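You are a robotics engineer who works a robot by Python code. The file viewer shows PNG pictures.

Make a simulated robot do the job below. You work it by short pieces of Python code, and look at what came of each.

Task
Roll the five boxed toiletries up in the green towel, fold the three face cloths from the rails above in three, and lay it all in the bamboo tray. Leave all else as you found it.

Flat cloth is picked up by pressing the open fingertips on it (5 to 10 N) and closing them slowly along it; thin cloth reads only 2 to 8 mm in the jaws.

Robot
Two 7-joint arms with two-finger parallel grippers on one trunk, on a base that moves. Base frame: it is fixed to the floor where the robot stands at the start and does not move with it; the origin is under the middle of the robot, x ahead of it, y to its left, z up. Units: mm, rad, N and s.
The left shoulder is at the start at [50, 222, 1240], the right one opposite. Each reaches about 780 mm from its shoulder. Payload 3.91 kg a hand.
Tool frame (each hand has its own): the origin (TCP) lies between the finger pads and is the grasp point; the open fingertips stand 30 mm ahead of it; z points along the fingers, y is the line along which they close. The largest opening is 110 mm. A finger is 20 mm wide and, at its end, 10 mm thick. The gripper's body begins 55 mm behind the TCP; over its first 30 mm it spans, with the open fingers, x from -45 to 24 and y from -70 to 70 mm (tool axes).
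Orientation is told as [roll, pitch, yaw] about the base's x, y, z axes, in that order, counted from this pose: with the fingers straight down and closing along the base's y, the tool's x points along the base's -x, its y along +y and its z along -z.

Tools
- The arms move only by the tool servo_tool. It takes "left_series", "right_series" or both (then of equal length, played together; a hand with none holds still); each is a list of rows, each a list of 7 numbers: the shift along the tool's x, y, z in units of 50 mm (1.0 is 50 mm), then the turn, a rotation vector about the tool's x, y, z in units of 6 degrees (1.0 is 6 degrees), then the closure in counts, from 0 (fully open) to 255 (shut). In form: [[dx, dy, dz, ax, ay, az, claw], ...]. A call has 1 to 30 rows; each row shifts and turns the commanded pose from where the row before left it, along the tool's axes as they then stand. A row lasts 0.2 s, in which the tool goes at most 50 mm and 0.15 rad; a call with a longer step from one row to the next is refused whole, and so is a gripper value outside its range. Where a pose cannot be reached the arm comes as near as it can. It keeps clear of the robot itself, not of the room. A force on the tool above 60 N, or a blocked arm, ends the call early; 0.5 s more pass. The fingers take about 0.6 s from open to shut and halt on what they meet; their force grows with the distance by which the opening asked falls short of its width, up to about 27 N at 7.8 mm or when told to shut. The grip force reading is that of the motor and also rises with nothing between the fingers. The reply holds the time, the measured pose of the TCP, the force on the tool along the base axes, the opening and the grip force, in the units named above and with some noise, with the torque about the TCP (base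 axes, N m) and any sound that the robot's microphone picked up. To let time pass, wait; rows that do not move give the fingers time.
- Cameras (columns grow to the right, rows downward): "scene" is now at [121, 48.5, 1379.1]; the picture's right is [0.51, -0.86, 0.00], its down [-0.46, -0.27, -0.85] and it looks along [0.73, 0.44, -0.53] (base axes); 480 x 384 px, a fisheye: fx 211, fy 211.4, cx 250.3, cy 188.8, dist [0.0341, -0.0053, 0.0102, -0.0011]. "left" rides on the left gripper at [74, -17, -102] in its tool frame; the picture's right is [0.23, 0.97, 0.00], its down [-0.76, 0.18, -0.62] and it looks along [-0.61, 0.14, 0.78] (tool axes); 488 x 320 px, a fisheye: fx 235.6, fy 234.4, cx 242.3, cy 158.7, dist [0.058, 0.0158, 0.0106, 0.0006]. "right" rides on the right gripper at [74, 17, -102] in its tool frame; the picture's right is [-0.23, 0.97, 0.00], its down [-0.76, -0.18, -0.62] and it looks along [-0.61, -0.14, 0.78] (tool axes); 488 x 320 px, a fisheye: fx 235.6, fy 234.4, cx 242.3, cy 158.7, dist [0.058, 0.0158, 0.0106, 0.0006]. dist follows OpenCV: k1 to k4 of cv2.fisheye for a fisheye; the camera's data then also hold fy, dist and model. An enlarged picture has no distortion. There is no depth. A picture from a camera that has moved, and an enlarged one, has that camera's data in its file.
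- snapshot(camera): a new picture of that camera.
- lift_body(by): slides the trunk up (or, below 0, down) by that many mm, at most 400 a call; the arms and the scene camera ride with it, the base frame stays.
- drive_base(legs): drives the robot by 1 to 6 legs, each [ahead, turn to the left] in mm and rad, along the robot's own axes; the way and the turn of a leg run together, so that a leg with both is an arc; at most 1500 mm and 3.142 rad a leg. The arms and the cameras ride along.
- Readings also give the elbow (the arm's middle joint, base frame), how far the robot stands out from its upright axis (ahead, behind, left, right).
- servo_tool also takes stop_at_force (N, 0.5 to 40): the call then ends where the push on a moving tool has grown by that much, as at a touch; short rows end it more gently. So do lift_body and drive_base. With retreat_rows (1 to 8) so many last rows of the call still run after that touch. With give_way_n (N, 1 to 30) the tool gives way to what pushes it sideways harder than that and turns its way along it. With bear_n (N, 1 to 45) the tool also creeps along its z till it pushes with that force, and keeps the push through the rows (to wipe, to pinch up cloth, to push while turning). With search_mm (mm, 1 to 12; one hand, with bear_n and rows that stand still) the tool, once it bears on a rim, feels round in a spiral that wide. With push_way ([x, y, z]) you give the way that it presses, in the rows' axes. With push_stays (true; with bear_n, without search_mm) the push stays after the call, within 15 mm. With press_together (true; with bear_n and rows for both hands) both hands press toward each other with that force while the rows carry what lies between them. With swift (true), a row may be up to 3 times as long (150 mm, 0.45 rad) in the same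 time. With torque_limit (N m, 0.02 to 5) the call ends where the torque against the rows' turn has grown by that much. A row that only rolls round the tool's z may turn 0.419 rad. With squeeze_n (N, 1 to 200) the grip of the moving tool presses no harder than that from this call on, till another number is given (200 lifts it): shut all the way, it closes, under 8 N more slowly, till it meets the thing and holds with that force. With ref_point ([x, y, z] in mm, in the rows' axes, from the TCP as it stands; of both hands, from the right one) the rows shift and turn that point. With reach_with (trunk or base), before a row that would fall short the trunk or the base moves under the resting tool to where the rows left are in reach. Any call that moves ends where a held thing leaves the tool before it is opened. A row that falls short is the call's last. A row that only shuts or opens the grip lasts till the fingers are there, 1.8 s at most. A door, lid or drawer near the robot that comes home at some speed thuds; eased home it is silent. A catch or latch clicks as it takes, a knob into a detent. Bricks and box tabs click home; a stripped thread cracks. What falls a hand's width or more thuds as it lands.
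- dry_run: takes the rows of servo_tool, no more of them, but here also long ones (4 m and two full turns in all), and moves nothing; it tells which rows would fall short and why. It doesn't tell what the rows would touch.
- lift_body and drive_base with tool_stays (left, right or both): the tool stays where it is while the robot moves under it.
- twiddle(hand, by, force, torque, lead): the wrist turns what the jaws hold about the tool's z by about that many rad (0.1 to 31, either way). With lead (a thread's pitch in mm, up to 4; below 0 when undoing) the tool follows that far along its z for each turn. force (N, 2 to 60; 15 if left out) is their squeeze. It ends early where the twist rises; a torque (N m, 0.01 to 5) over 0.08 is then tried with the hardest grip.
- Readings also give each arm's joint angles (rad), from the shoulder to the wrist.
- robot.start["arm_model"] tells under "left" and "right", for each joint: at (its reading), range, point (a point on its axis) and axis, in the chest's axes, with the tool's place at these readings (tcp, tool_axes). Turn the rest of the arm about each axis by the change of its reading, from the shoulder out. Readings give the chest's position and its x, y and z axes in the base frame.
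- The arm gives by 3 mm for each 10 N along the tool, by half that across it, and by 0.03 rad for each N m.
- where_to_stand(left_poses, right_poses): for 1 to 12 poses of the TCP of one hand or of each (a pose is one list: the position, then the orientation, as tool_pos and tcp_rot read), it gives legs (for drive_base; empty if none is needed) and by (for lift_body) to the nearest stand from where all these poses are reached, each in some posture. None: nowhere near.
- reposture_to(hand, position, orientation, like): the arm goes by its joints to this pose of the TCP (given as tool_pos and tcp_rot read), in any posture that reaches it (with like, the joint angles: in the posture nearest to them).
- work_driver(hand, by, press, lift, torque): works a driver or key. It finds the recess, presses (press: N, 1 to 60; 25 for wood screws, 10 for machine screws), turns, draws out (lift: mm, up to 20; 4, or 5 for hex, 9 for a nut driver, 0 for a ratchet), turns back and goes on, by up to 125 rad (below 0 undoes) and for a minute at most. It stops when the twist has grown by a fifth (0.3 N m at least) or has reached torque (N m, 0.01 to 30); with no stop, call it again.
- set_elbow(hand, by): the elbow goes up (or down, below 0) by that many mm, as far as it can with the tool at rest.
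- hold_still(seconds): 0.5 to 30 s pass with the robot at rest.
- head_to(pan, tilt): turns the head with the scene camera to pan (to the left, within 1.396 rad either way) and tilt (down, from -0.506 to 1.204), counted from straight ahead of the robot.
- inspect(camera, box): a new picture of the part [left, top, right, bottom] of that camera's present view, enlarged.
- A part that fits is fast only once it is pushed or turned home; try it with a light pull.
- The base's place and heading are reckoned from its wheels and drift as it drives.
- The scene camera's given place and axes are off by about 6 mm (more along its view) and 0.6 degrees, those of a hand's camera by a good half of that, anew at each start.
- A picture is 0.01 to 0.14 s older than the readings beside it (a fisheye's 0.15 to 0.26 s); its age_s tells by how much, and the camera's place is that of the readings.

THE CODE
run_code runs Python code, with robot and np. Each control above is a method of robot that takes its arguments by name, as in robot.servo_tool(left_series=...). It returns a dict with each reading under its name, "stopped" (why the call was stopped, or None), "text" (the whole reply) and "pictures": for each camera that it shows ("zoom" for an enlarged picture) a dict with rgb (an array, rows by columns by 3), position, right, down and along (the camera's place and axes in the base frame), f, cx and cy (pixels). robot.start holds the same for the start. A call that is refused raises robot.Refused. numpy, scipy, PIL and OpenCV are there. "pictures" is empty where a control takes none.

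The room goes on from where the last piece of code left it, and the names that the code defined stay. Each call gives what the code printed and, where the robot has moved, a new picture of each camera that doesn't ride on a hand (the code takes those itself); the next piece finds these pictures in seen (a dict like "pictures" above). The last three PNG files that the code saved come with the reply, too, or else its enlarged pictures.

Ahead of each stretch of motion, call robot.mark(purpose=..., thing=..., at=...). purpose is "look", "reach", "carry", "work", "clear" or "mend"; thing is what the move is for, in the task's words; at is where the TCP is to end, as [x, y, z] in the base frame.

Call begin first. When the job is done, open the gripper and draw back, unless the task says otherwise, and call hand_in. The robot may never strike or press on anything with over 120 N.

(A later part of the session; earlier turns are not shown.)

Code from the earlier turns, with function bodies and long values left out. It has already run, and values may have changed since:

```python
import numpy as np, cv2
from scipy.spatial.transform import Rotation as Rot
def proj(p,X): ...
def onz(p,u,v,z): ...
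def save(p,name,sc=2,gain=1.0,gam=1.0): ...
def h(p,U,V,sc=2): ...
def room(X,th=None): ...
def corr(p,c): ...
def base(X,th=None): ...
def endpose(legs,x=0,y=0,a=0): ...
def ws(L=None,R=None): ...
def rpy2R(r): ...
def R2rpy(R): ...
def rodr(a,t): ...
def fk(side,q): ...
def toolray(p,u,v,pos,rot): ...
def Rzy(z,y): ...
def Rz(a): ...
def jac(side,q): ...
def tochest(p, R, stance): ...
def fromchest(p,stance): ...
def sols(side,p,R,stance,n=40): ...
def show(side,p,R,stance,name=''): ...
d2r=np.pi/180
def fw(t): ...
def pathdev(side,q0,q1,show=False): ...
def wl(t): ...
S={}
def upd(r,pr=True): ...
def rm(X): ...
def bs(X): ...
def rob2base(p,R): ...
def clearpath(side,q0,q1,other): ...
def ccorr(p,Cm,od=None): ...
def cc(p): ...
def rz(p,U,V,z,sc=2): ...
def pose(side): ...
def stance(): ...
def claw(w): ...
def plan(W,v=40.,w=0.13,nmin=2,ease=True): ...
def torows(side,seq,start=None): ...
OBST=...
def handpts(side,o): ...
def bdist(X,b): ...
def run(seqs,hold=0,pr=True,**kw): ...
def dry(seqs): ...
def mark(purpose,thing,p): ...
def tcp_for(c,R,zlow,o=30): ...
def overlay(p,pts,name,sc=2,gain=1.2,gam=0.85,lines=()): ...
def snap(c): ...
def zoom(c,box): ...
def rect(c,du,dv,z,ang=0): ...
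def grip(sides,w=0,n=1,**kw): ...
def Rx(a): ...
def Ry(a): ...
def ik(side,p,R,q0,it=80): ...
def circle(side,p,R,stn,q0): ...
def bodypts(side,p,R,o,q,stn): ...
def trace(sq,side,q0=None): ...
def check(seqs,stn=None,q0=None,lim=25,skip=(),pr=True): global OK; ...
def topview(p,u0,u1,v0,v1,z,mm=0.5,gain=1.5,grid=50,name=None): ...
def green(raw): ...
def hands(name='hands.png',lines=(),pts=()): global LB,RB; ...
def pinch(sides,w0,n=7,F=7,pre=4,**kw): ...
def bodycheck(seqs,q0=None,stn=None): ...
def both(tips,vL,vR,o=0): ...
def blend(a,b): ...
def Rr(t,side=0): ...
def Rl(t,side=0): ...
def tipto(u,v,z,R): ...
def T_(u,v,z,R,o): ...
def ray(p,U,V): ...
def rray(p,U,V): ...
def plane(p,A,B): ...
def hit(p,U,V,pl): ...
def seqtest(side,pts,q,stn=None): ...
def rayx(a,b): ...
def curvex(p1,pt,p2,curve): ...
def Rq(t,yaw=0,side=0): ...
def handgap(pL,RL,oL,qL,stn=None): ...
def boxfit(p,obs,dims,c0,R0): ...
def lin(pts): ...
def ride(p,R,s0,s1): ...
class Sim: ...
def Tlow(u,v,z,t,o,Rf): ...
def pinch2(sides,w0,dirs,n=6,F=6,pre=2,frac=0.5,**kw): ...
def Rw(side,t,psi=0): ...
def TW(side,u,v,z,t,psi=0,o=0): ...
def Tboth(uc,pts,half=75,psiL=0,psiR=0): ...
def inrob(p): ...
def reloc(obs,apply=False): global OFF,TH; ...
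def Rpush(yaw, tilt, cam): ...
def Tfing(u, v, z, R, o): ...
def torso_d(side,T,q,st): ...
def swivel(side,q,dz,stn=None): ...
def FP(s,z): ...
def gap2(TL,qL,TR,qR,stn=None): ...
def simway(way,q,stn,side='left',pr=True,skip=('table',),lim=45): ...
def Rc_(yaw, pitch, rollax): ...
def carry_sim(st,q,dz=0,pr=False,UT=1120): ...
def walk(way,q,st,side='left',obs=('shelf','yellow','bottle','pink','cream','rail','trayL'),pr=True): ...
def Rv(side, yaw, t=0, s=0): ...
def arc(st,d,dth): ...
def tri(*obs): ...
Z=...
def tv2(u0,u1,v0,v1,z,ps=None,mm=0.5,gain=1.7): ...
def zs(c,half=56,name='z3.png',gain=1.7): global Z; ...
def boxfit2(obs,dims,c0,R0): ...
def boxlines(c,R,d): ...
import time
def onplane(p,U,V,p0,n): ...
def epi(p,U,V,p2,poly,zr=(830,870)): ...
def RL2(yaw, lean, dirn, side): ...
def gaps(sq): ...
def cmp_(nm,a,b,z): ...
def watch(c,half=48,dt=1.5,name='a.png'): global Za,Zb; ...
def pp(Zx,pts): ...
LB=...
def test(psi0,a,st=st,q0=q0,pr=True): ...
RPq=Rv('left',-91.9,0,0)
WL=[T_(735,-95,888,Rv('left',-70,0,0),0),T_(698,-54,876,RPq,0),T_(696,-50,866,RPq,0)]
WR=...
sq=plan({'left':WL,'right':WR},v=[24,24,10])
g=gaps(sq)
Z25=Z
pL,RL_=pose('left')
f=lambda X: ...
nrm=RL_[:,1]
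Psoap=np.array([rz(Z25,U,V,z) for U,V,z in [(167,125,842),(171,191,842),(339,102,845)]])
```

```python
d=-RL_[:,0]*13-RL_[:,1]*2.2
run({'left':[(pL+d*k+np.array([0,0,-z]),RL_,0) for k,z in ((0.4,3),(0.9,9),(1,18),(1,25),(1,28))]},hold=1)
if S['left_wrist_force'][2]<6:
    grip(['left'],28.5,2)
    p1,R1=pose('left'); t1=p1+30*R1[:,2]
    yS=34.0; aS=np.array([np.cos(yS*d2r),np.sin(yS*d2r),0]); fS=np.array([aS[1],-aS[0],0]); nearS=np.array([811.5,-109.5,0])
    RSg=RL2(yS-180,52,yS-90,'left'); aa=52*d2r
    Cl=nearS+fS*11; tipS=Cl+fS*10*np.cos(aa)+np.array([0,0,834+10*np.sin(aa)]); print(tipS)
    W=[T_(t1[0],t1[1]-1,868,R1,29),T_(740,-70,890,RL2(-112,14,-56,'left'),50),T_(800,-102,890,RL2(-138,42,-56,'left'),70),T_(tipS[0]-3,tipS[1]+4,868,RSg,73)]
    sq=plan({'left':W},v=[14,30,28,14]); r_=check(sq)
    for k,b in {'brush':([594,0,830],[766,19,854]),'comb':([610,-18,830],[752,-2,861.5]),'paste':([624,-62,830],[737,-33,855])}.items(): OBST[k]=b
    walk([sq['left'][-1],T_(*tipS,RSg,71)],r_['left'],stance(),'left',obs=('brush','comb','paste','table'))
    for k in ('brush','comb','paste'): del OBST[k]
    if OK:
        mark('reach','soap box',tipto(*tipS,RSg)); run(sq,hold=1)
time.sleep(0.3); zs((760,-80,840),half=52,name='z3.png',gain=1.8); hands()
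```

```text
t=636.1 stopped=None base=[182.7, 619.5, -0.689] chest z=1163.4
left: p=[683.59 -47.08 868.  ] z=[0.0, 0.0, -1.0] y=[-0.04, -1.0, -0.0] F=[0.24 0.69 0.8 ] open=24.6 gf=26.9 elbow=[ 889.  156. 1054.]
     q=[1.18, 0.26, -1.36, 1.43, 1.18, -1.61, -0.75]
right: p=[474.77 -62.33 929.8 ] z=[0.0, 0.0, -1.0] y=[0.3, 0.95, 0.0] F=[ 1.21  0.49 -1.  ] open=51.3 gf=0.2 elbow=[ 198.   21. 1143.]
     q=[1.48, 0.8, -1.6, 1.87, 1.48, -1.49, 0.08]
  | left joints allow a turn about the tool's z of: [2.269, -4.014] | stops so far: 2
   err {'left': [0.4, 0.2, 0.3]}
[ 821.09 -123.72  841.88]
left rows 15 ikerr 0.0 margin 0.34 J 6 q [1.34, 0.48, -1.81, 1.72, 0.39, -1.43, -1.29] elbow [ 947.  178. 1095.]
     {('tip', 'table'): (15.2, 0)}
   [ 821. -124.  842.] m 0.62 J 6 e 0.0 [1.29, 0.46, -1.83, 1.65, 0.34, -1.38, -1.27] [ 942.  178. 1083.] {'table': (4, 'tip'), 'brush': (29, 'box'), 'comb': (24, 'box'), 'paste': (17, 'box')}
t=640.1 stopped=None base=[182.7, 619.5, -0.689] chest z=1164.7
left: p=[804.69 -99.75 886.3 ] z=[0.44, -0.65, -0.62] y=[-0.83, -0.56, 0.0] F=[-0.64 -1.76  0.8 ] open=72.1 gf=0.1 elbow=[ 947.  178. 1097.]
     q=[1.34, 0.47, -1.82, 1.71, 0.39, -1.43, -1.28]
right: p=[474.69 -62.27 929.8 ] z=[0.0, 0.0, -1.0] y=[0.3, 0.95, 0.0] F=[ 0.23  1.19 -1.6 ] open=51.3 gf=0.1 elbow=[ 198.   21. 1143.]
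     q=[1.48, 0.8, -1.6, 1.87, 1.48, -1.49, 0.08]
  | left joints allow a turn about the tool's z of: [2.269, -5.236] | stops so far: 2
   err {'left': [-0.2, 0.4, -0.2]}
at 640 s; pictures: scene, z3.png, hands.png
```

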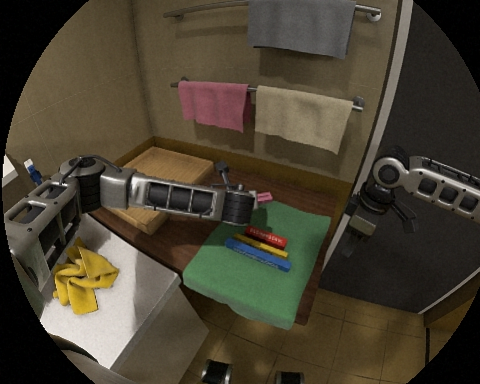

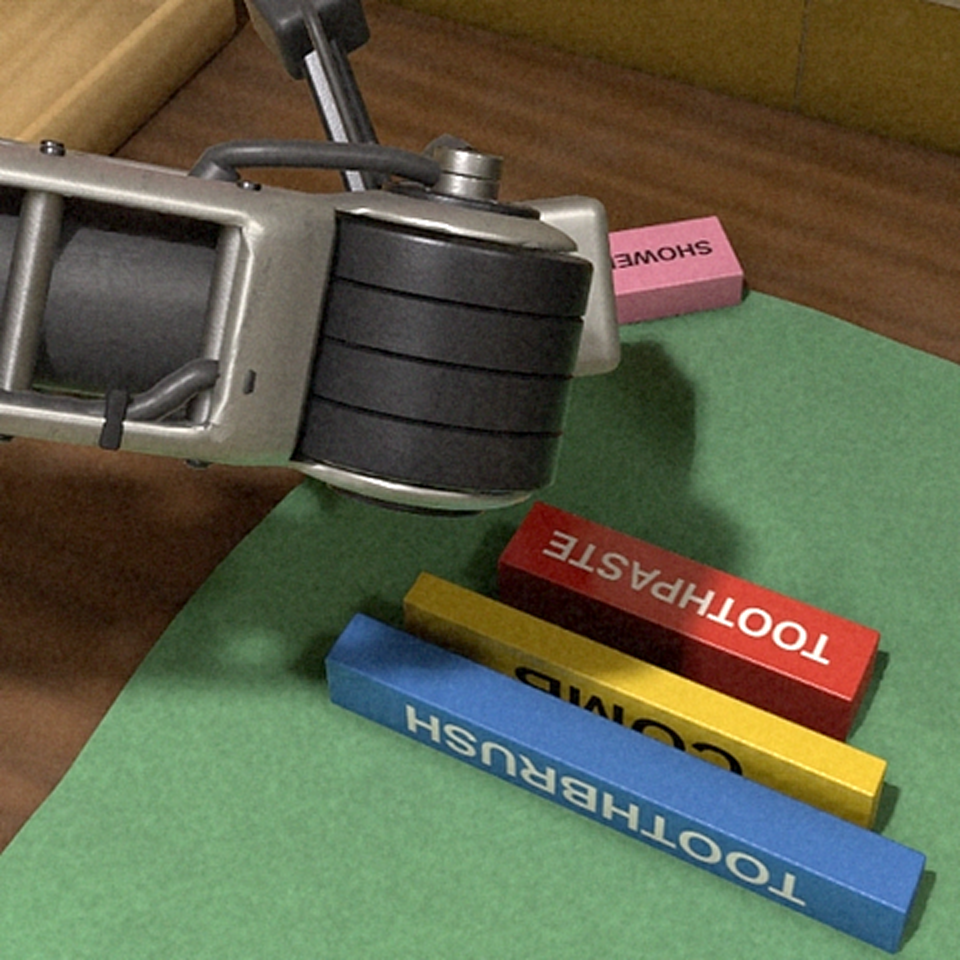

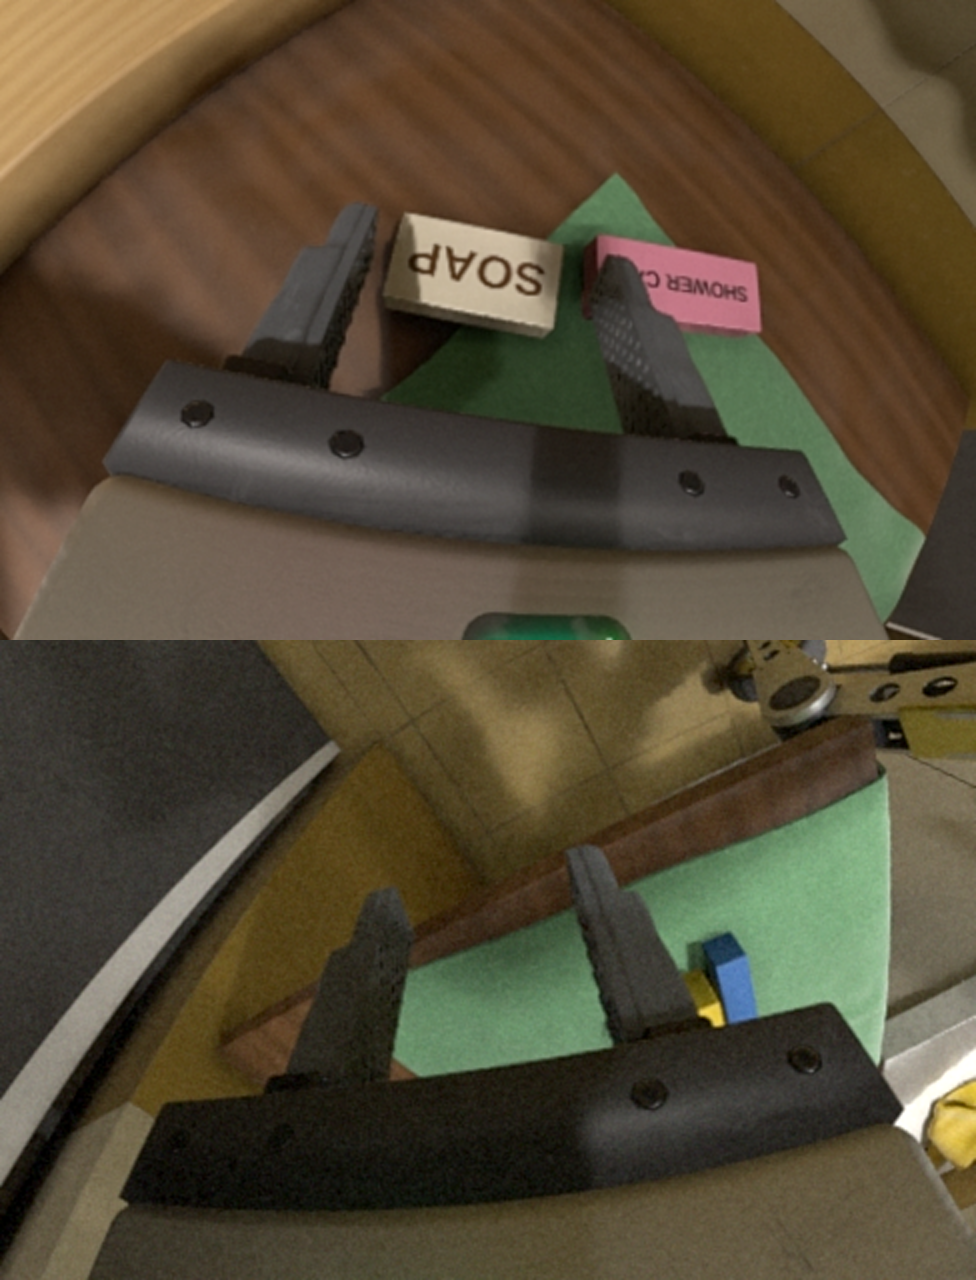

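```python
Z26=Z; Zl=zoom('left',[170,80,330,200]); overlay(Zl,[],'a.png',gain=1.7); print(Zl['rgb'].shape)
print('paste top',[rz(Z26,U,V,853).round(1).tolist() for U,V in [(499,564),(851,703),(879,632),(540,502)]],'comb far',[rz(Z26,U,V,861.5).round(1).tolist() for U,V in [(424,571),(886,762)]])
```

```text
(488, 488, 3)
paste top [[736.0, -35.8, 853.0], [626.6, -33.2, 853.0], [626.4, -59.5, 853.0], [734.9, -62.5, 853.0]] comb far [[751.7, -18.4, 861.5], [612.0, -13.7, 861.5]]
at 640 s; pictures: a.png
```

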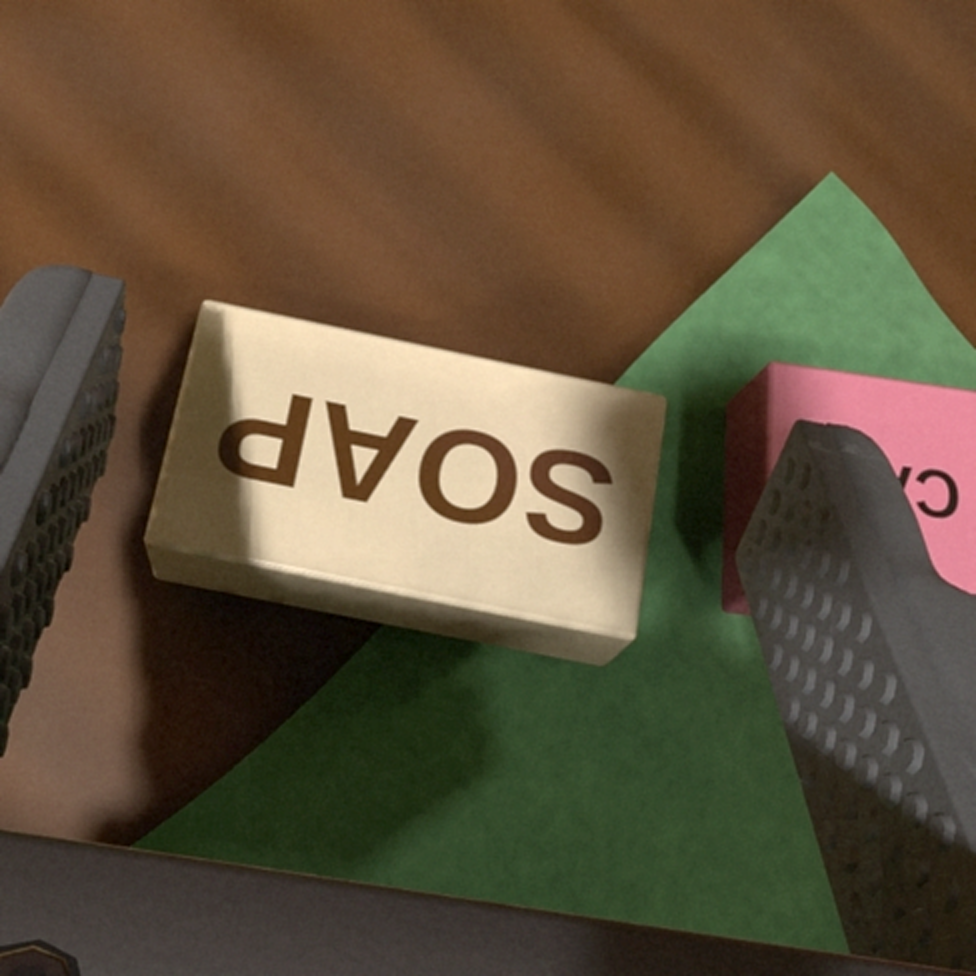

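```python
print(tri((Zl,204,299),(Z25,167,125)),tri((Zl,145,540),(Z25,171,191)),tri((Zl,666,396),(Z25,339,102)),tri((Zl,154,578),(Z25,179,218)))
pL,RL_=pose('left'); f=lambda X:(RL_.T@(X-pL)).round(1).tolist()
Pz=[rz(Zl,204,299,844),rz(Zl,145,540,844),rz(Zl,666,396,846.5),rz(Zl,636,637,846.5)]; print(np.round(Pz,1).tolist(),[f(x) for x in Pz])
print('cap end',f(rz(Zl,724,405,833)),f(rz(Zl,722,610,833)),f(rz(Zl,770,363,846.5)))
print('tips',f(onplane(Zl,124,281,pL+30*RL_[:,2],RL_[:,2])),f(onplane(Zl,800,421,pL+30*RL_[:,2],RL_[:,2])))
```

```text
(array([ 852. , -115.6,  848.8]), np.float64(1.2)) (array([835. , -88.8, 847.3]), np.float64(0.9)) (array([ 800.6, -147.7,  853.2]), np.float64(0.0)) (array([833. , -88.2, 835.4]), np.float64(0.6))
[[852.4, -117.8, 844.0], [834.9, -89.8, 844.0], [800.6, -151.4, 846.5], [782.4, -123.5, 846.5]] [[-7.6, -29.4, 58.9], [-27.9, -30.7, 32.9], [-6.6, 32.3, 56.4], [-27.1, 31.7, 30.1]]
cap end [-13.1, 45.2, 70.1] [-31.9, 47.7, 46.0] [-1.8, 46.4, 62.6]
tips [7.3, -35.5, 30.0] [7.2, 39.8, 30.0]
at 640 s; pictures: none, as the robot has not moved
```

```python
yS=33.0; aS=np.array([np.cos(yS*d2r),np.sin(yS*d2r),0]); fS=np.array([aS[1],-aS[0],0]); nearS=np.array([810.5,-105.4,0])+aS*0.6
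RSg=Rot.from_rotvec(fS*(-2.0)*d2r).as_matrix()@RL2(yS-180,52,yS-90,'left'); print('jaw axis',RSg[:,1].round(3))
tipS=nearS+fS*(11+10*np.cos(aa))+np.array([0,0,833.2+10*np.sin(aa)])
for sg in (1,-1): print((tipS+RSg[:,1]*sg*39-RSg[:,0]*10).round(1))
W=[T_(*(tipS-fS*14+np.array([0,0,7])),RSg,70),T_(*(tipS-fS*9+np.array([0,0,0.8])),RSg,69),T_(*tipS,RSg,69)]
sq=plan({'left':W},v=[10,6,5]); r_=check(sq)
for k,b in {'brush':([594,0,830],[766,19,854]),'comb':([610,-18,830],[752,-2,861.5]),'paste':([624,-62,830],[737,-33,855])}.items(): OBST[k]=b
check(sq); 
for k in ('brush','comb','paste'): del OBST[k]
```

```text
jaw axis [-0.84 -0.54  0.04]
[ 784.1 -135.7  834.6]
[849.5 -93.2 831.8]
left rows 7 ikerr 0.0001 margin 0.57 J 6 q [1.29, 0.49, -1.84, 1.68, 0.32, -1.35, -1.24] elbow [ 949.  183. 1084.]
     {('tip', 'table'): (1.7, 6), ('fing', 'table'): (16.9, 6)}
left rows 7 ikerr 0.0001 margin 0.57 J 6 q [1.29, 0.49, -1.84, 1.68, 0.32, -1.35, -1.24] elbow [ 949.  183. 1084.]
     {('tip', 'table'): (1.7, 6), ('box', 'paste'): (12.5, 3), ('fing', 'table'): (16.9, 6), ('box', 'brush'): (23.6, 2), ('box', 'comb'): (19.2, 4), ('bar', 'paste'): (24.8, 3)}
at 640 s; pictures: none, as the robot has not moved
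```

```python
if OK:
    run(sq,hold=1); r=grip(['left'],0,1,squeeze_n=15); upd(r)
    time.sleep(0.3); Zl=zoom('left',[160,70,340,210]); overlay(Zl,[],'a.png',gain=1.7)
```

```text
t=641.8 stopped=None base=[182.7, 619.5, -0.689] chest z=1164.7
left: p=[808.44 -99.47 859.4 ] z=[0.41, -0.67, -0.62] y=[-0.84, -0.54, 0.03] F=[-1.62  0.66 -1.5 ] open=69.1 gf=0.0 elbow=[ 948.  184. 1083.]
     q=[1.28, 0.48, -1.84, 1.68, 0.32, -1.35, -1.24]
right: p=[474.69 -62.27 929.8 ] z=[0.0, 0.0, -1.0] y=[0.3, 0.95, 0.0] F=[ 0.25  1.05 -1.8 ] open=51.3 gf=0.1 elbow=[ 198.   21. 1143.]
     q=[1.48, 0.8, -1.6, 1.87, 1.48, -1.49, 0.08]
  | left joints allow a turn about the tool's z of: [2.269, -5.061] | stops so far: 2
   err {'left': [0.4, -0.2, -0.1]}
t=642.8 stopped=None base=[182.7, 619.5, -0.689] chest z=1164.7
left: p=[808.41 -99.69 859.5 ] z=[0.41, -0.67, -0.62] y=[-0.84, -0.54, 0.03] F=[-1.45  0.54 -1.5 ] open=61.3 gf=13.2 elbow=[ 948.  184. 1083.]
     q=[1.28, 0.48, -1.84, 1.68, 0.32, -1.35, -1.24]
right: p=[474.63 -62.35 929.8 ] z=[0.0, 0.0, -1.0] y=[0.3, 0.95, 0.0] F=[ 0.47  1.01 -1.8 ] open=51.3 gf=0.0 elbow=[ 198.   21. 1143.]
     q=[1.48, 0.8, -1.6, 1.87, 1.48, -1.49, 0.08]
  | left joints allow a turn about the tool's z of: [2.269, -5.061] | stops so far: 2
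at 643 s; pictures: scene, a.png
```

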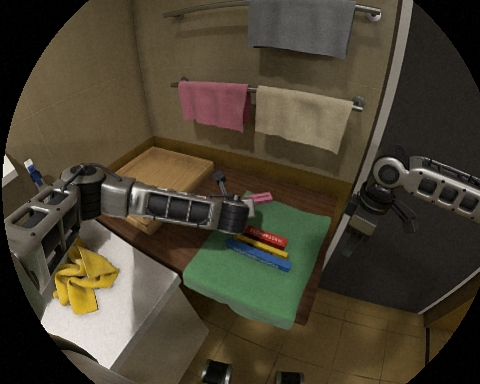

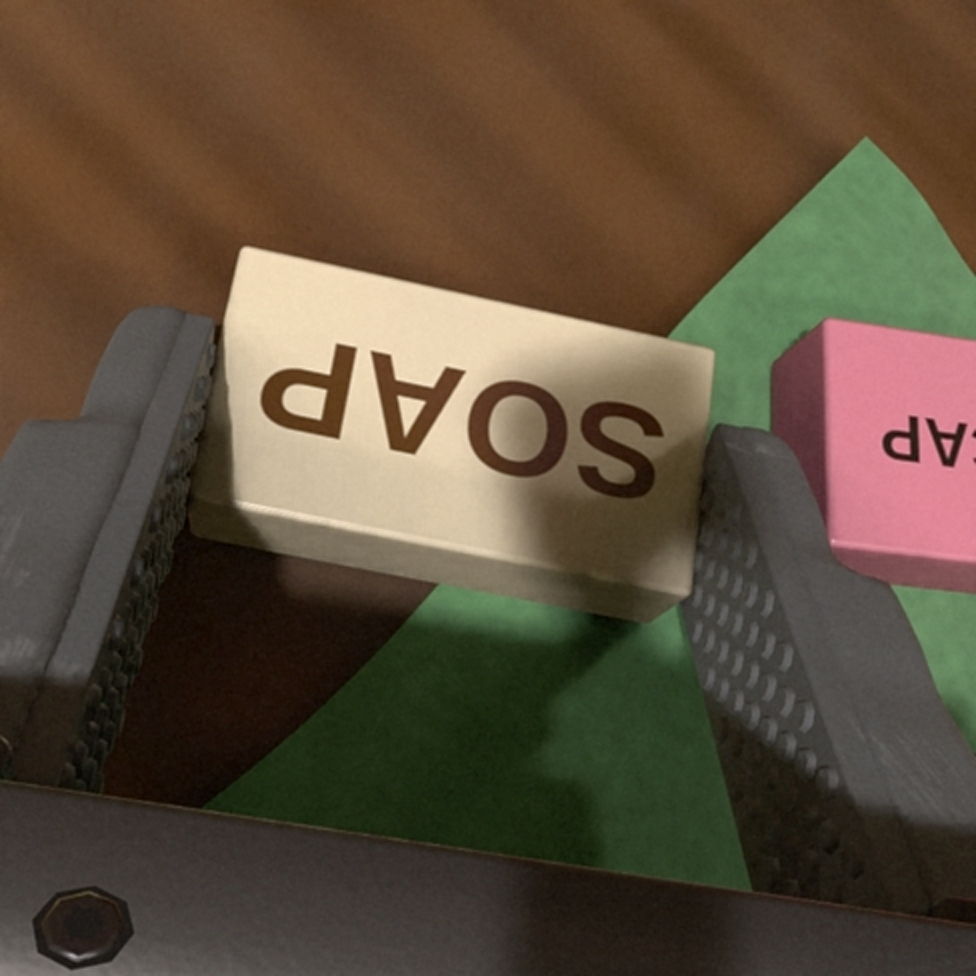

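```python
pL,RL_=pose('left'); dS=(62,33.8,12.5)
obs=[((1,-1,1),Zl,243,246),((1,1,1),Zl,190,497),((-1,-1,1),Zl,714,350),((-1,1,1),Zl,692,595),((-1,1,-1),Zl,644,621),((1,1,-1),Zl,193,535)]
cS,RS=boxfit2(obs,dS,nearS+fS*17+np.array([0,0,838]),Rz(33*d2r))
cH=RL_.T@(cS-pL); RH=RL_.T@RS; print('in hand',cH.round(1),'\n',RH.round(2)); print('assumed',(RL_.T@(nearS+fS*16.9+np.array([0,0,838])-pL)).round(1))
def onedge(cu,cv,zb,yaw,tilt,cH,RH,W_):
    Rb=Rz(yaw*d2r)@Rx((90-tilt)*d2r); c=np.array([cu,cv,zb+W_/2]); Rt=Rb@RH.T; return (c-Rt@cH,Rt,0)
cHs=np.array([cH[0],0,cH[2]]); a_=np.arctan2(RH[0,1],RH[2,1]); 
# square the fit up with the jaws
RHs=np.column_stack([[0,-1,0],[np.sin(a_),0,np.cos(a_)],np.cross([0,-1,0],[np.sin(a_),0,np.cos(a_)])]); print(RHs.round(2))
for tilt in (0,5,8):
    T=onedge(732,-26.5,845,-1.9,tilt,cHs,RHs,33.8); print(tilt,T[1][:,2].round(2),'tip corners',[(T[0]+T[1]@np.array([x,0,30])).round(1).tolist() for x in (-10,10)])
    walk([pose('left')+(62,),T_(800,-100,890,RL_,62),T_(770,-65,900,RL2(-165,8,-70,'left'),62),(T[0]+np.array([0,0,25]),T[1],62),T[:2]+(62,)],np.array(S['left_joint angles']),stance(),'left',obs=('cream','shelf'))
```

```text
c [ 818.4 -120.   838.9] yaw/pitch/roll [33.1  0.1  1.1] res 0.9
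in hand [-2.4  2.  30.4] 
 [[ 0.03 -0.6   0.8 ]
 [-1.    0.    0.03]
 [-0.02 -0.8  -0.6 ]]
assumed [-2.9  0.  31.2]
[[ 0.  -0.6  0.8]
 [-1.   0.   0. ]
 [ 0.  -0.8 -0.6]]
0 [ 0.02  0.6  -0.8 ] tip corners [[732.2, -20.7, 866.7], [731.7, -36.7, 854.7]]
   [ 800. -100.  890.] m 0.5 J 6 e 0.0 [1.36, 0.5, -1.79, 1.85, 0.39, -1.51, -1.25] [ 953.  181. 1103.] {'shelf': (60, 'elbow')}
   [770. -65. 900.] m 0.55 J 6 e 0.0 [1.48, 0.5, -1.6, 1.58, 1.36, -1.45, -2.05] [ 955.  175. 1140.] {'shelf': (42, 'elbow')}
   [732. -29. 886.] m 0.1 J 6 e 0.0 [1.5, -0.07, -1.99, 0.56, 2.08, -1.91, -2.83] [ 802.  108. 1135.] {'cream': (29, 'wrist')}
   [732. -29. 861.] m 0.12 J 6 e 0.0 [1.44, -0.11, -2.01, 0.47, 2.06, -1.89, -2.88] [ 790.  109. 1118.] {'cream': (29, 'wrist')}
5 [ 0.02  0.53 -0.85] tip corners [[732.2, -20.3, 866.2], [731.6, -37.2, 855.6]]
   [ 800. -100.  890.] m 0.5 J 6 e 0.0 [1.36, 0.5, -1.79, 1.85, 0.39, -1.51, -1.25] [ 953.  181. 1103.] {'shelf': (60, 'elbow')}
   [770. -65. 900.] m 0.55 J 6 e 0.0 [1.48, 0.5, -1.6, 1.58, 1.36, -1.45, -2.05] [ 955.  175. 1140.] {'shelf': (42, 'elbow')}
   [732. -29. 886.] m 0.1 J 6 e 0.0 [1.43, 0.06, -1.66, 0.79, 1.78, -1.91, -2.69] [ 838.  117. 1121.] {'cream': (45, 'wrist')}
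   [732. -29. 861.] m 0.14 J 6 e 0.0 [1.39, 0.04, -1.68, 0.73, 1.76, -1.87, -2.72] [ 831.  118. 1109.] {'cream': (45, 'wrist')}
8 [ 0.02  0.48 -0.88] tip corners [[732.2, -20.1, 865.9], [731.6, -37.6, 856.2]]
   [ 800. -100.  890.] m 0.5 J 6 e 0.0 [1.36, 0.5, -1.79, 1.85, 0.39, -1.51, -1.25] [ 953.  181. 1103.] {'shelf': (60, 'elbow')}
   [770. -65. 900.] m 0.55 J 6 e 0.0 [1.48, 0.5, -1.6, 1.58, 1.36, -1.45, -2.05] [ 955.  175. 1140.] {'shelf': (42, 'elbow')}
   [732. -29. 886.] m 0.13 J 6 e 0.0 [1.42, 0.11, -1.62, 0.89, 1.74, -1.88, -2.63] [ 853.  122. 1120.] {'shelf': (70, 'elbow'), 'cream': (55, 'wrist')}
   [732. -29. 861.] m 0.17 J 6 e 0.0 [1.38, 0.1, -1.64, 0.85, 1.71, -1.84, -2.66] [ 847.  122. 1108.] {'cream': (55, 'wrist')}
at 643 s; pictures: none, as the robot has not moved
```

```python
TS=onedge(732,-25.5,868,-1.9,5,cHs,RHs,33.8); tl=pL+30*RL_[:,2]
W=[T_(tl[0]-2,tl[1]+4,866,RL_,0),T_(795,-92,897,RL2(-155,32,-62,'left'),0),T_(762,-55,905,RL2(-170,-4,-78,'left'),0),(TS[0]+np.array([2,-2,12]),TS[1],0),TS]
sq=plan({'left':W},v=[12,24,24,20,8],w=0.125); r_=check(sq); print(gap2(sq['left'][-1][:2]+(62,),r_['left'],pose('right')+(51,),np.array(S['right_joint angles'])))
if OK or True:
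    mark('carry','soap box',TS[0]-np.array([0,0,22])); run(sq,hold=1)
    time.sleep(0.3); zs((720,-30,855),half=42,name='z3.png',gain=1.8); hands()
```

```text
left rows 18 ikerr 0.0001 margin 0.1 J 6 q [1.44, 0.06, -1.69, 0.79, 1.81, -1.89, -2.68] elbow [ 839.  117. 1123.]
     {('tip', 'table'): (8.0, 0), ('fing', 'table'): (23.3, 0)}
(154, 'bar', 'box')
t=646.7 stopped=None base=[182.7, 619.5, -0.689] chest z=1163.4
left: p=[730.83 -43.14 909.4 ] z=[0.02, 0.53, -0.85] y=[-1.0, 0.04, -0.0] F=[ 1.12 -0.67  1.7 ] open=61.3 gf=13.0 elbow=[ 840.  119. 1115.]
     q=[1.41, 0.07, -1.61, 0.8, 1.73, -1.92, -2.68]
right: p=[474.63 -62.35 929.8 ] z=[0.0, 0.0, -1.0] y=[0.3, 0.95, 0.0] F=[ 0.81  1.14 -1.5 ] open=51.3 gf=0.1 elbow=[ 198.   21. 1143.]
     q=[1.48, 0.8, -1.6, 1.87, 1.48, -1.49, 0.08]
  | left joints allow a turn about the tool's z of: [0.349, -5.76] | stops so far: 2
   err {'left': [-0.6, 0.5, 0.0]}
at 647 s; pictures: scene, z3.png, hands.png
```

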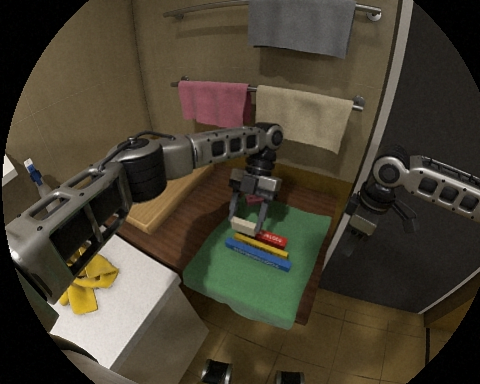

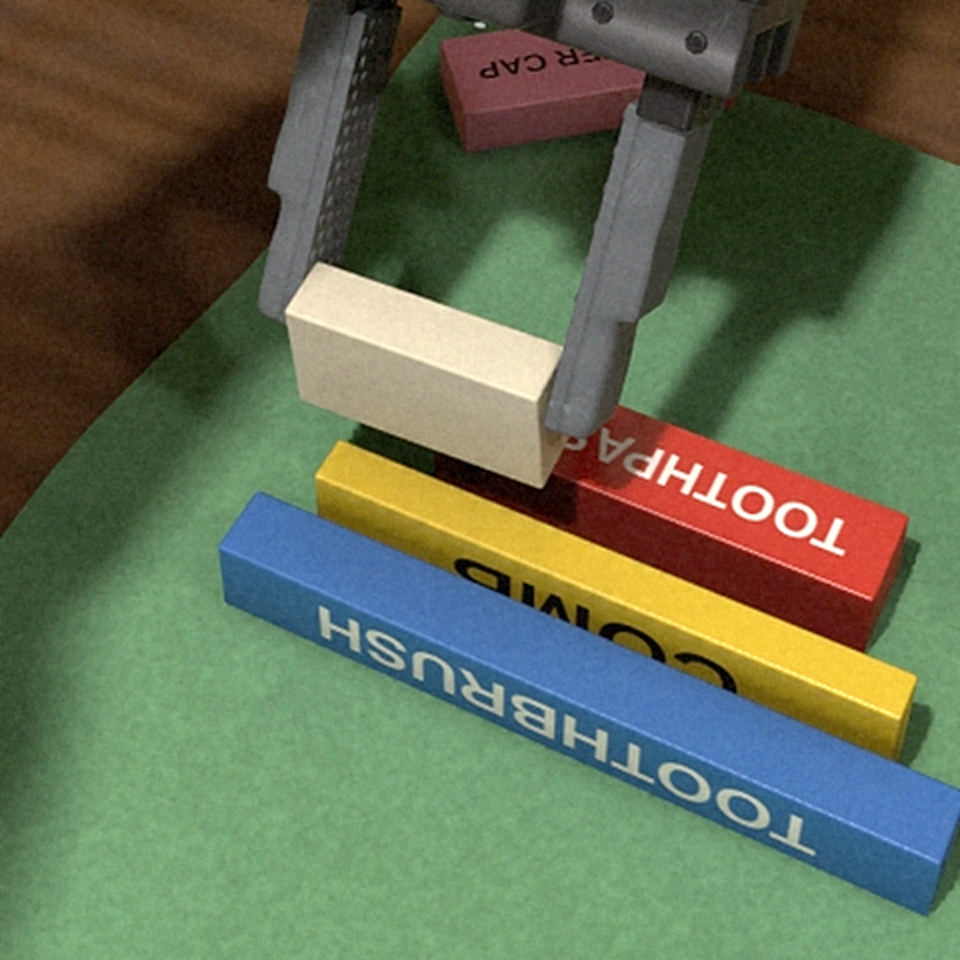

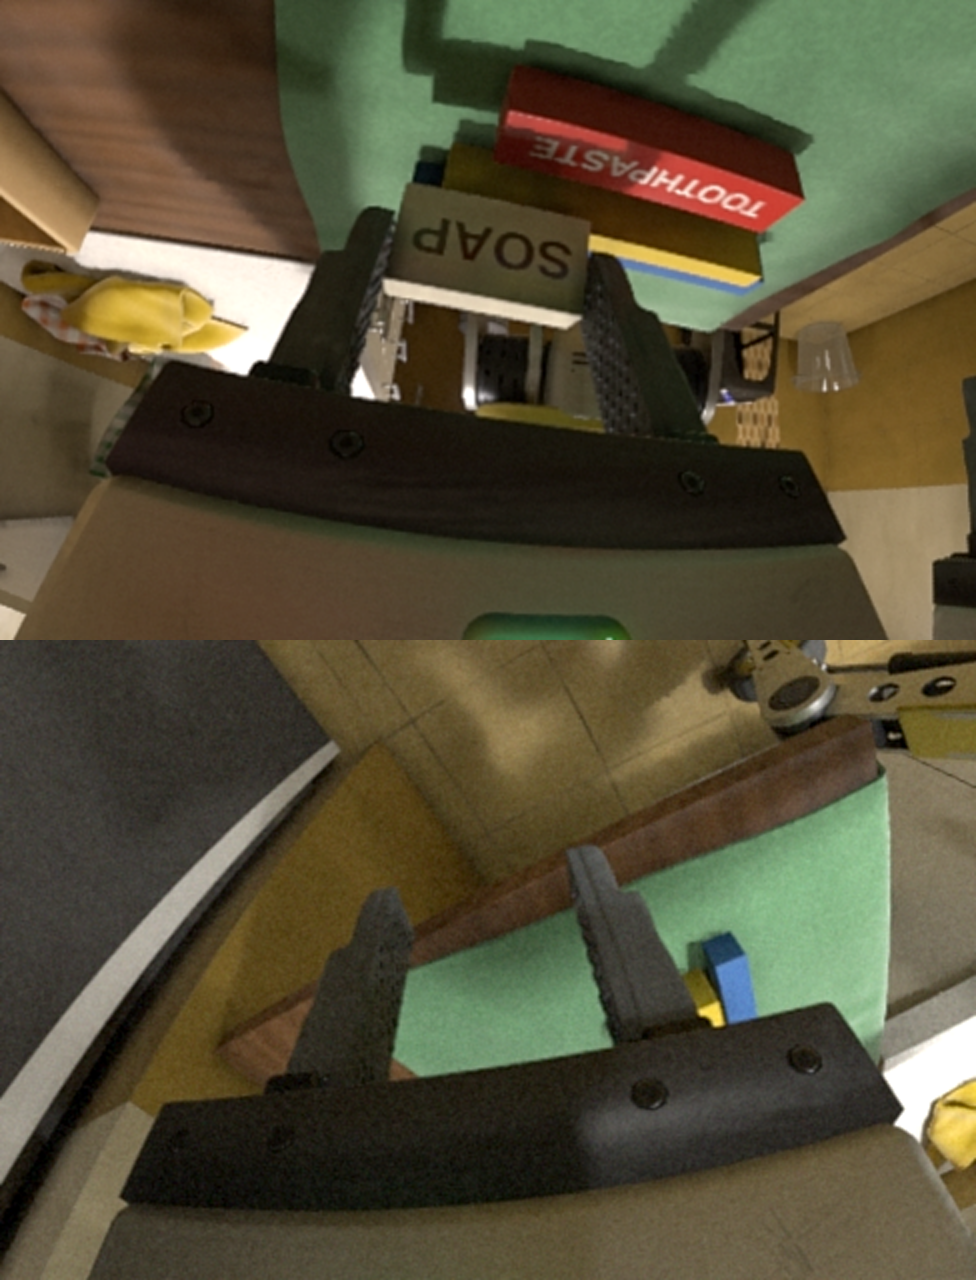

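```python
Z27=Z
for nm,a,b in [('soap top far+',(319,263),(384,281)),('soap top far-',(562,345),(581,317)),('soap top near+',(286,313),(385,294)),('soap top near-',(539,399),(563,329)),('comb far top -',(916,678),(761,278)),('paste near top -',(869,597),(762,232)),('paste far top -',(908,517),(803,197))]:
    print(nm,tri((Z27,*a),(LB,*b)))
print('soap bottom near (scene z=868)',rz(Z27,542,488,868).round(1),rz(Z27,300,398,868).round(1),'comb far+',rz(Z27,339,440,861.5).round(1))
print('soap bottom far (hand z=868)',rz(LB,407,183,868).round(1),rz(LB,590,222,868).round(1),'paste near + (hand)',rz(LB,496,163,853).round(1))
```

```text
soap top far+ (array([761.1, -32.2, 902.7]), np.float64(1.1))
soap top far- (array([701.3, -33. , 903.6]), np.float64(1.2))
soap top near+ (array([761.8, -17.4, 900.8]), np.float64(1.0))
soap top near- (array([701.2, -17.7, 902.5]), np.float64(0.1))
comb far top - (array([610.9, -13. , 862.4]), np.float64(0.3))
paste near top - (array([626.4, -33.9, 854.8]), np.float64(0.8))
paste far top - (array([625.4, -58.5, 853.6]), np.float64(0.1))
soap bottom near (scene z=868) [701.2 -20.8 868. ] [762.7 -20.6 868. ] comb far+ [751.4 -18.  861.5]
soap bottom far (hand z=868) [759.8 -34.6 868. ] [697.8 -32.  868. ] paste near + (hand) [732.2 -34.1 853. ]
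at 647 s; pictures: none, as the robot has not moved
```

```python
pL,RL_=pose('left'); d=np.array([0,0.9,0])
run({'left':[(pL+d+np.array([0,0,-z]),RL_,0) for z in (2,6,9.5,11)]},hold=1)
time.sleep(0.3); zs((715,-28,858),half=24,name='z3.png',gain=1.9); Z28=Z
Zl=zoom('left',[190,30,340,180]); overlay(Zl,[],'a.png',gain=1.9)
```

```text
t=648.0 stopped=None base=[182.7, 619.5, -0.689] chest z=1163.4
left: p=[731.16 -42.15 898.5 ] z=[0.02, 0.52, -0.85] y=[-1.0, 0.04, 0.0] F=[0.17 1.1  2.2 ] open=61.3 gf=13.3 elbow=[ 839.  120. 1109.]
     q=[1.39, 0.06, -1.61, 0.79, 1.72, -1.91, -2.68]
right: p=[474.63 -62.35 929.8 ] z=[0.0, 0.0, -1.0] y=[0.3, 0.95, 0.0] F=[ 1.01  1.25 -1.4 ] open=51.3 gf=0.0 elbow=[ 198.   21. 1143.]
     q=[1.48, 0.8, -1.6, 1.87, 1.48, -1.49, 0.08]
  | left joints allow a turn about the tool's z of: [0.175, -5.76] | stops so far: 2
   err {'left': [0.3, 0.1, 0.1]}
at 648 s; pictures: scene, z3.png, a.png
```

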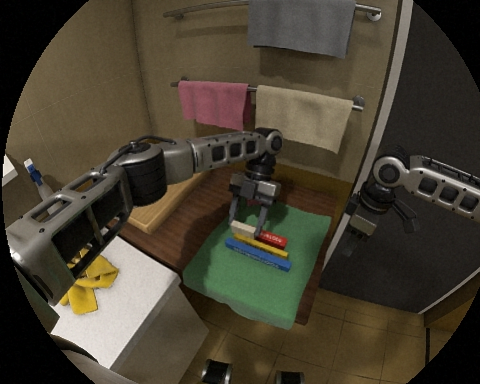

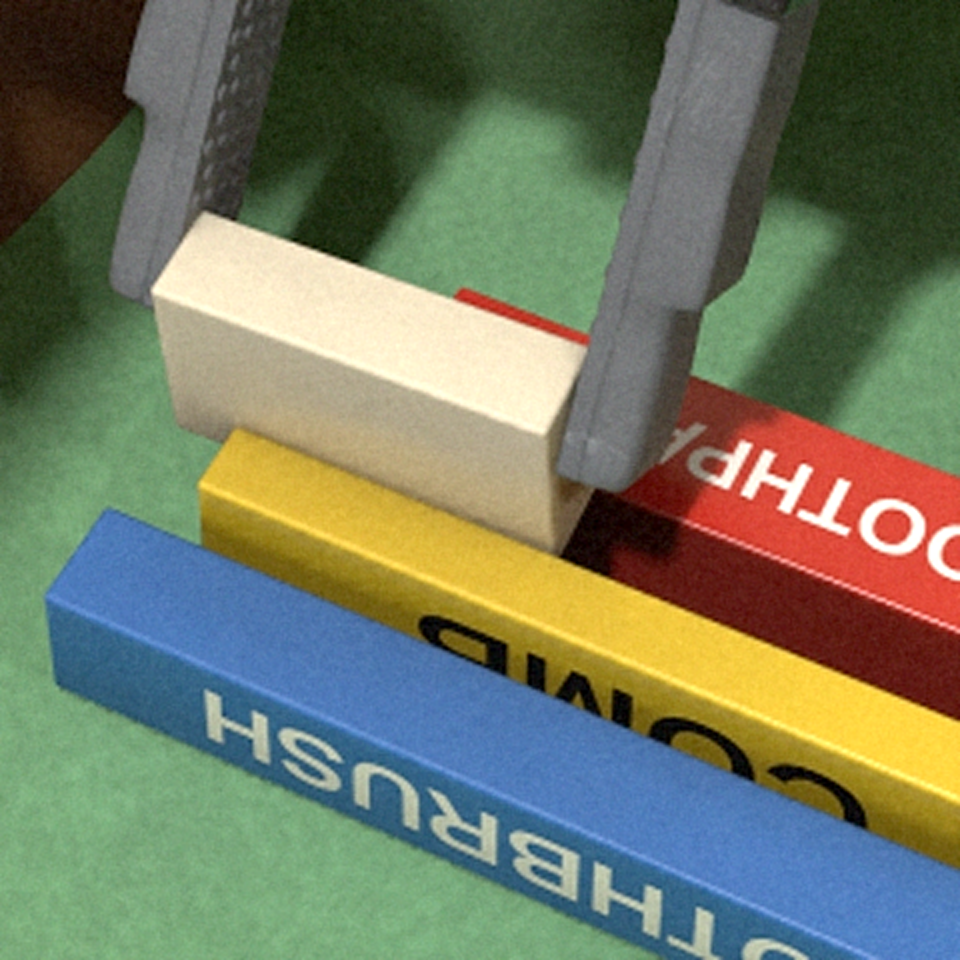

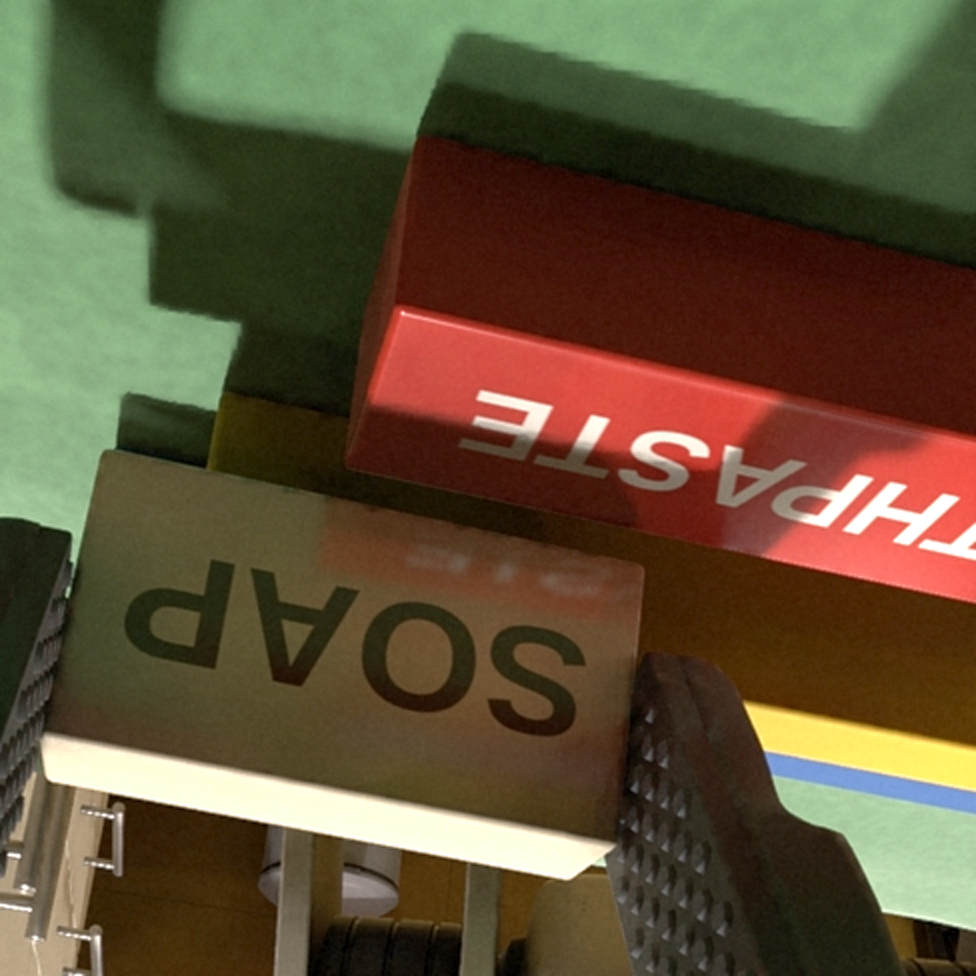

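```python
A=tri((Z28,593,492),(Zl,644,566)); print('soap bottom far -',A)
print('paste near edge',[epi(Z28,U,V,Zl,[(347,466),(640,530),(975,602)],zr=(845,865)) for U,V in [(620,497),(700,529),(850,587)]])
print('soap bottom near +',rz(Z28,177,425,857).round(1),'comb far',rz(Z28,237,428,861.5).round(1),rz(Z28,560,556,861.5).round(1))
```

```text
soap bottom far - (array([699.3, -32. , 858. ]), np.float64(1.2))
paste near edge [([697.3, -34.5, 855.0], np.float64(4.1)), ([684.5, -34.1, 855.0], np.float64(2.9)), ([661.2, -33.8, 855.0], np.float64(0.8))]
soap bottom near + [761.6 -17.6 857. ] comb far [751.5 -17.8 861.5] [699.3 -16.9 861.5]
at 648 s; pictures: none, as the robot has not moved
```

```python
pL,RL_=pose('left')
run({'left':[(pL+np.array([0,-y,-z]),RL_,0) for y,z in ((0.5,2),(0.9,6),(1.2,9.5),(1.3,10.5))]},hold=1)
grip(['left'],68,2); time.sleep(0.3); zs((715,-28,850),half=36,name='z3.png',gain=1.9)
```

```text
t=649.1 stopped=None base=[182.7, 619.5, -0.689] chest z=1163.4
left: p=[731.4  -42.68 887.6 ] z=[0.02, 0.53, -0.85] y=[-1.0, 0.04, 0.0] F=[0.47 1.01 3.6 ] open=61.3 gf=13.4 elbow=[ 835.  119. 1103.]
     q=[1.37, 0.05, -1.62, 0.76, 1.7, -1.89, -2.7]
right: p=[474.77 -62.33 929.8 ] z=[0.0, 0.0, -1.0] y=[0.3, 0.95, 0.0] F=[ 0.71  1.34 -1.5 ] open=51.3 gf=0.0 elbow=[ 198.   21. 1143.]
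     q=[1.48, 0.8, -1.6, 1.87, 1.48, -1.49, 0.08]
  | left joints allow a turn about the tool's z of: [0.175, -5.76] | stops so far: 2
   err {'left': [0.2, 0.8, -0.4]}
at 650 s; pictures: scene, z3.png
```

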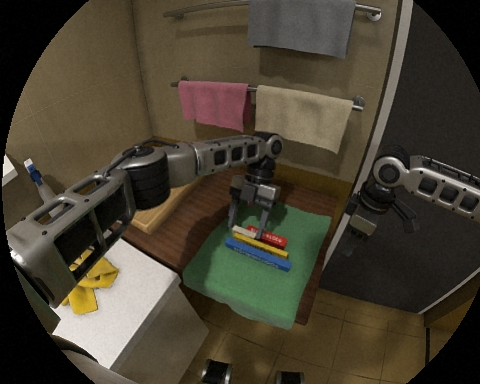

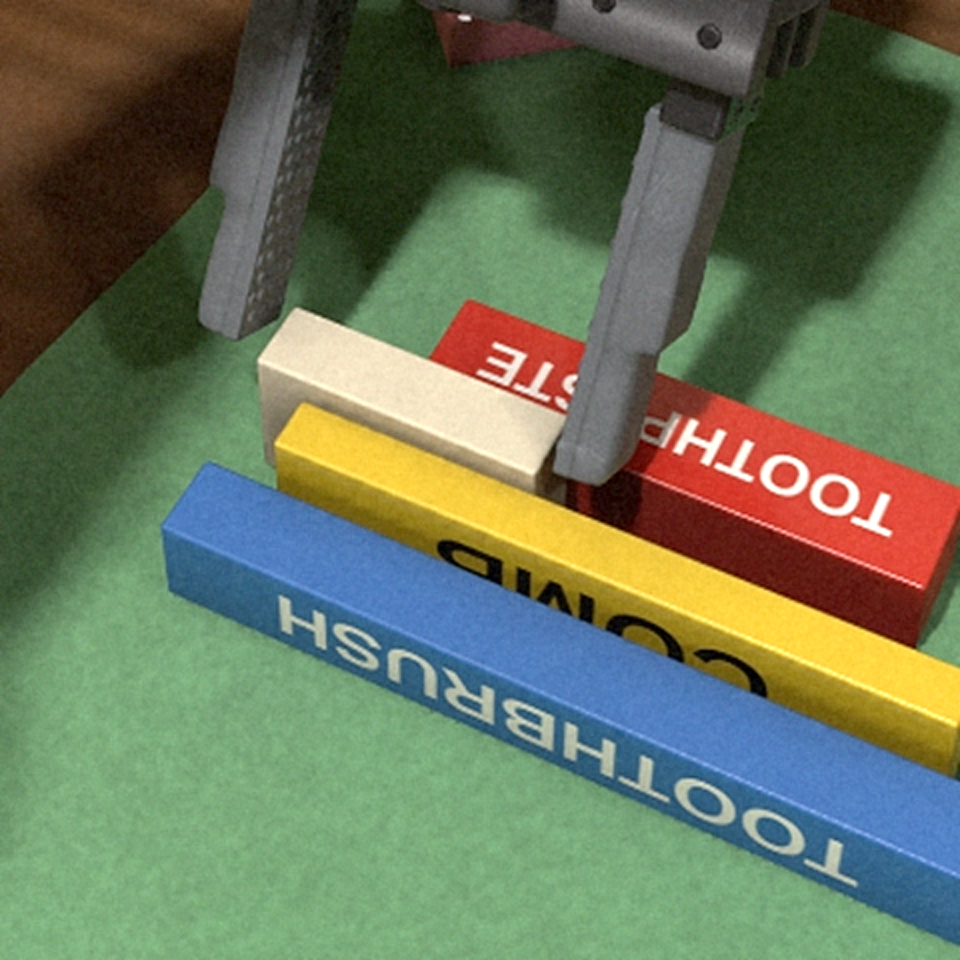

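```python
import inspect as _insp
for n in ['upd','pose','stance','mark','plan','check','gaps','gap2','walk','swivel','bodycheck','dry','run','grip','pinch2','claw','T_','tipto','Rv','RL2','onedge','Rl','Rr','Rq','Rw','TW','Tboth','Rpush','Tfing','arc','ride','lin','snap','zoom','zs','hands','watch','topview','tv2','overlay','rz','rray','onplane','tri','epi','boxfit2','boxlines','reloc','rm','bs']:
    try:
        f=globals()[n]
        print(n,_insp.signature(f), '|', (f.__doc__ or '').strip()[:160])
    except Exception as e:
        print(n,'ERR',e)
print(pose('left'),pose('right'),stance())
print(S.keys())
```

```text
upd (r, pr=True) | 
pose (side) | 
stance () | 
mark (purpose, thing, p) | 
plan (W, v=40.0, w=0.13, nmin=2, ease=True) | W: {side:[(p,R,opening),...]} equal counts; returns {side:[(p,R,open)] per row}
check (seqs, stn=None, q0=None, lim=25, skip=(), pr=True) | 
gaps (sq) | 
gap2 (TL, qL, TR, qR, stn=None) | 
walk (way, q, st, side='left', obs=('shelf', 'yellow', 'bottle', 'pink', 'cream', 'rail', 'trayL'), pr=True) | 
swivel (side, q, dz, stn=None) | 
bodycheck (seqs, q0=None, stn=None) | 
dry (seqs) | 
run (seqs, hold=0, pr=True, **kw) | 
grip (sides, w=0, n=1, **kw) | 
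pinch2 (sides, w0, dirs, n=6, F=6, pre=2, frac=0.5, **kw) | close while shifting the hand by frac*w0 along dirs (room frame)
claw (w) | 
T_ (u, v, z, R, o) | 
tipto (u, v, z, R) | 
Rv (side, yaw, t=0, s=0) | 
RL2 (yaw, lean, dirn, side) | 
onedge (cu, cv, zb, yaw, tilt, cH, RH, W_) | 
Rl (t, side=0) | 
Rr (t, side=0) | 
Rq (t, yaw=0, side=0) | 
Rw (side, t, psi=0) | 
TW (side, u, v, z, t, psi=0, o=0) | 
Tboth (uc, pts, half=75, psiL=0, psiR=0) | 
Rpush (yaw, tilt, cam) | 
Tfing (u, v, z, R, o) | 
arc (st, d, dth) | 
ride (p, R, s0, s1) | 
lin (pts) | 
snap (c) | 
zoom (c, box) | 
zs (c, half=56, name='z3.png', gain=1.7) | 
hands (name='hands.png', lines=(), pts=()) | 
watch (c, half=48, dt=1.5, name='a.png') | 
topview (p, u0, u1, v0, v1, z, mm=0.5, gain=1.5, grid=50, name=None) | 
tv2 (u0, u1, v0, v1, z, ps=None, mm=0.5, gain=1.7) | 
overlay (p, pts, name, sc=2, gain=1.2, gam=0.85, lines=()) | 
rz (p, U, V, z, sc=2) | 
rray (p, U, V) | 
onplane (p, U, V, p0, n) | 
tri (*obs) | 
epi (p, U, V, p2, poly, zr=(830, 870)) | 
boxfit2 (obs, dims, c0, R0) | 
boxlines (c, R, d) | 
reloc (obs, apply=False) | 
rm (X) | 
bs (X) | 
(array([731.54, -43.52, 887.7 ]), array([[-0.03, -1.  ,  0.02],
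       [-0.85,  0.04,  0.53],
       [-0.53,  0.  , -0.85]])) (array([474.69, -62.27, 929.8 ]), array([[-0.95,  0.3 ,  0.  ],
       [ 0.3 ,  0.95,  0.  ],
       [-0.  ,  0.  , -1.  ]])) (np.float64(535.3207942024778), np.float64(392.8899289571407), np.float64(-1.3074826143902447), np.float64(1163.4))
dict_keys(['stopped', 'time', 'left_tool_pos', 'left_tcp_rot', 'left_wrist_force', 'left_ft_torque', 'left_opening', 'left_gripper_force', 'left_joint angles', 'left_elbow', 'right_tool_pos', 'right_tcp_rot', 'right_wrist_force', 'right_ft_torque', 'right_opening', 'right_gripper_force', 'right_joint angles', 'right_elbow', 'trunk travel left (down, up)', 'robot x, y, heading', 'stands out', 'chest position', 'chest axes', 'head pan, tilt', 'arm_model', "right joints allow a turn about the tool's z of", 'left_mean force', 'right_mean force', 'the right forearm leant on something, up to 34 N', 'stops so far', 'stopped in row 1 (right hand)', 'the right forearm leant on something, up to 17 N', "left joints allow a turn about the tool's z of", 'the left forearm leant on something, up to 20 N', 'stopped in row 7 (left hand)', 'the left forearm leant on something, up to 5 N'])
at 650 s; pictures: none, as the robot has not moved
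```

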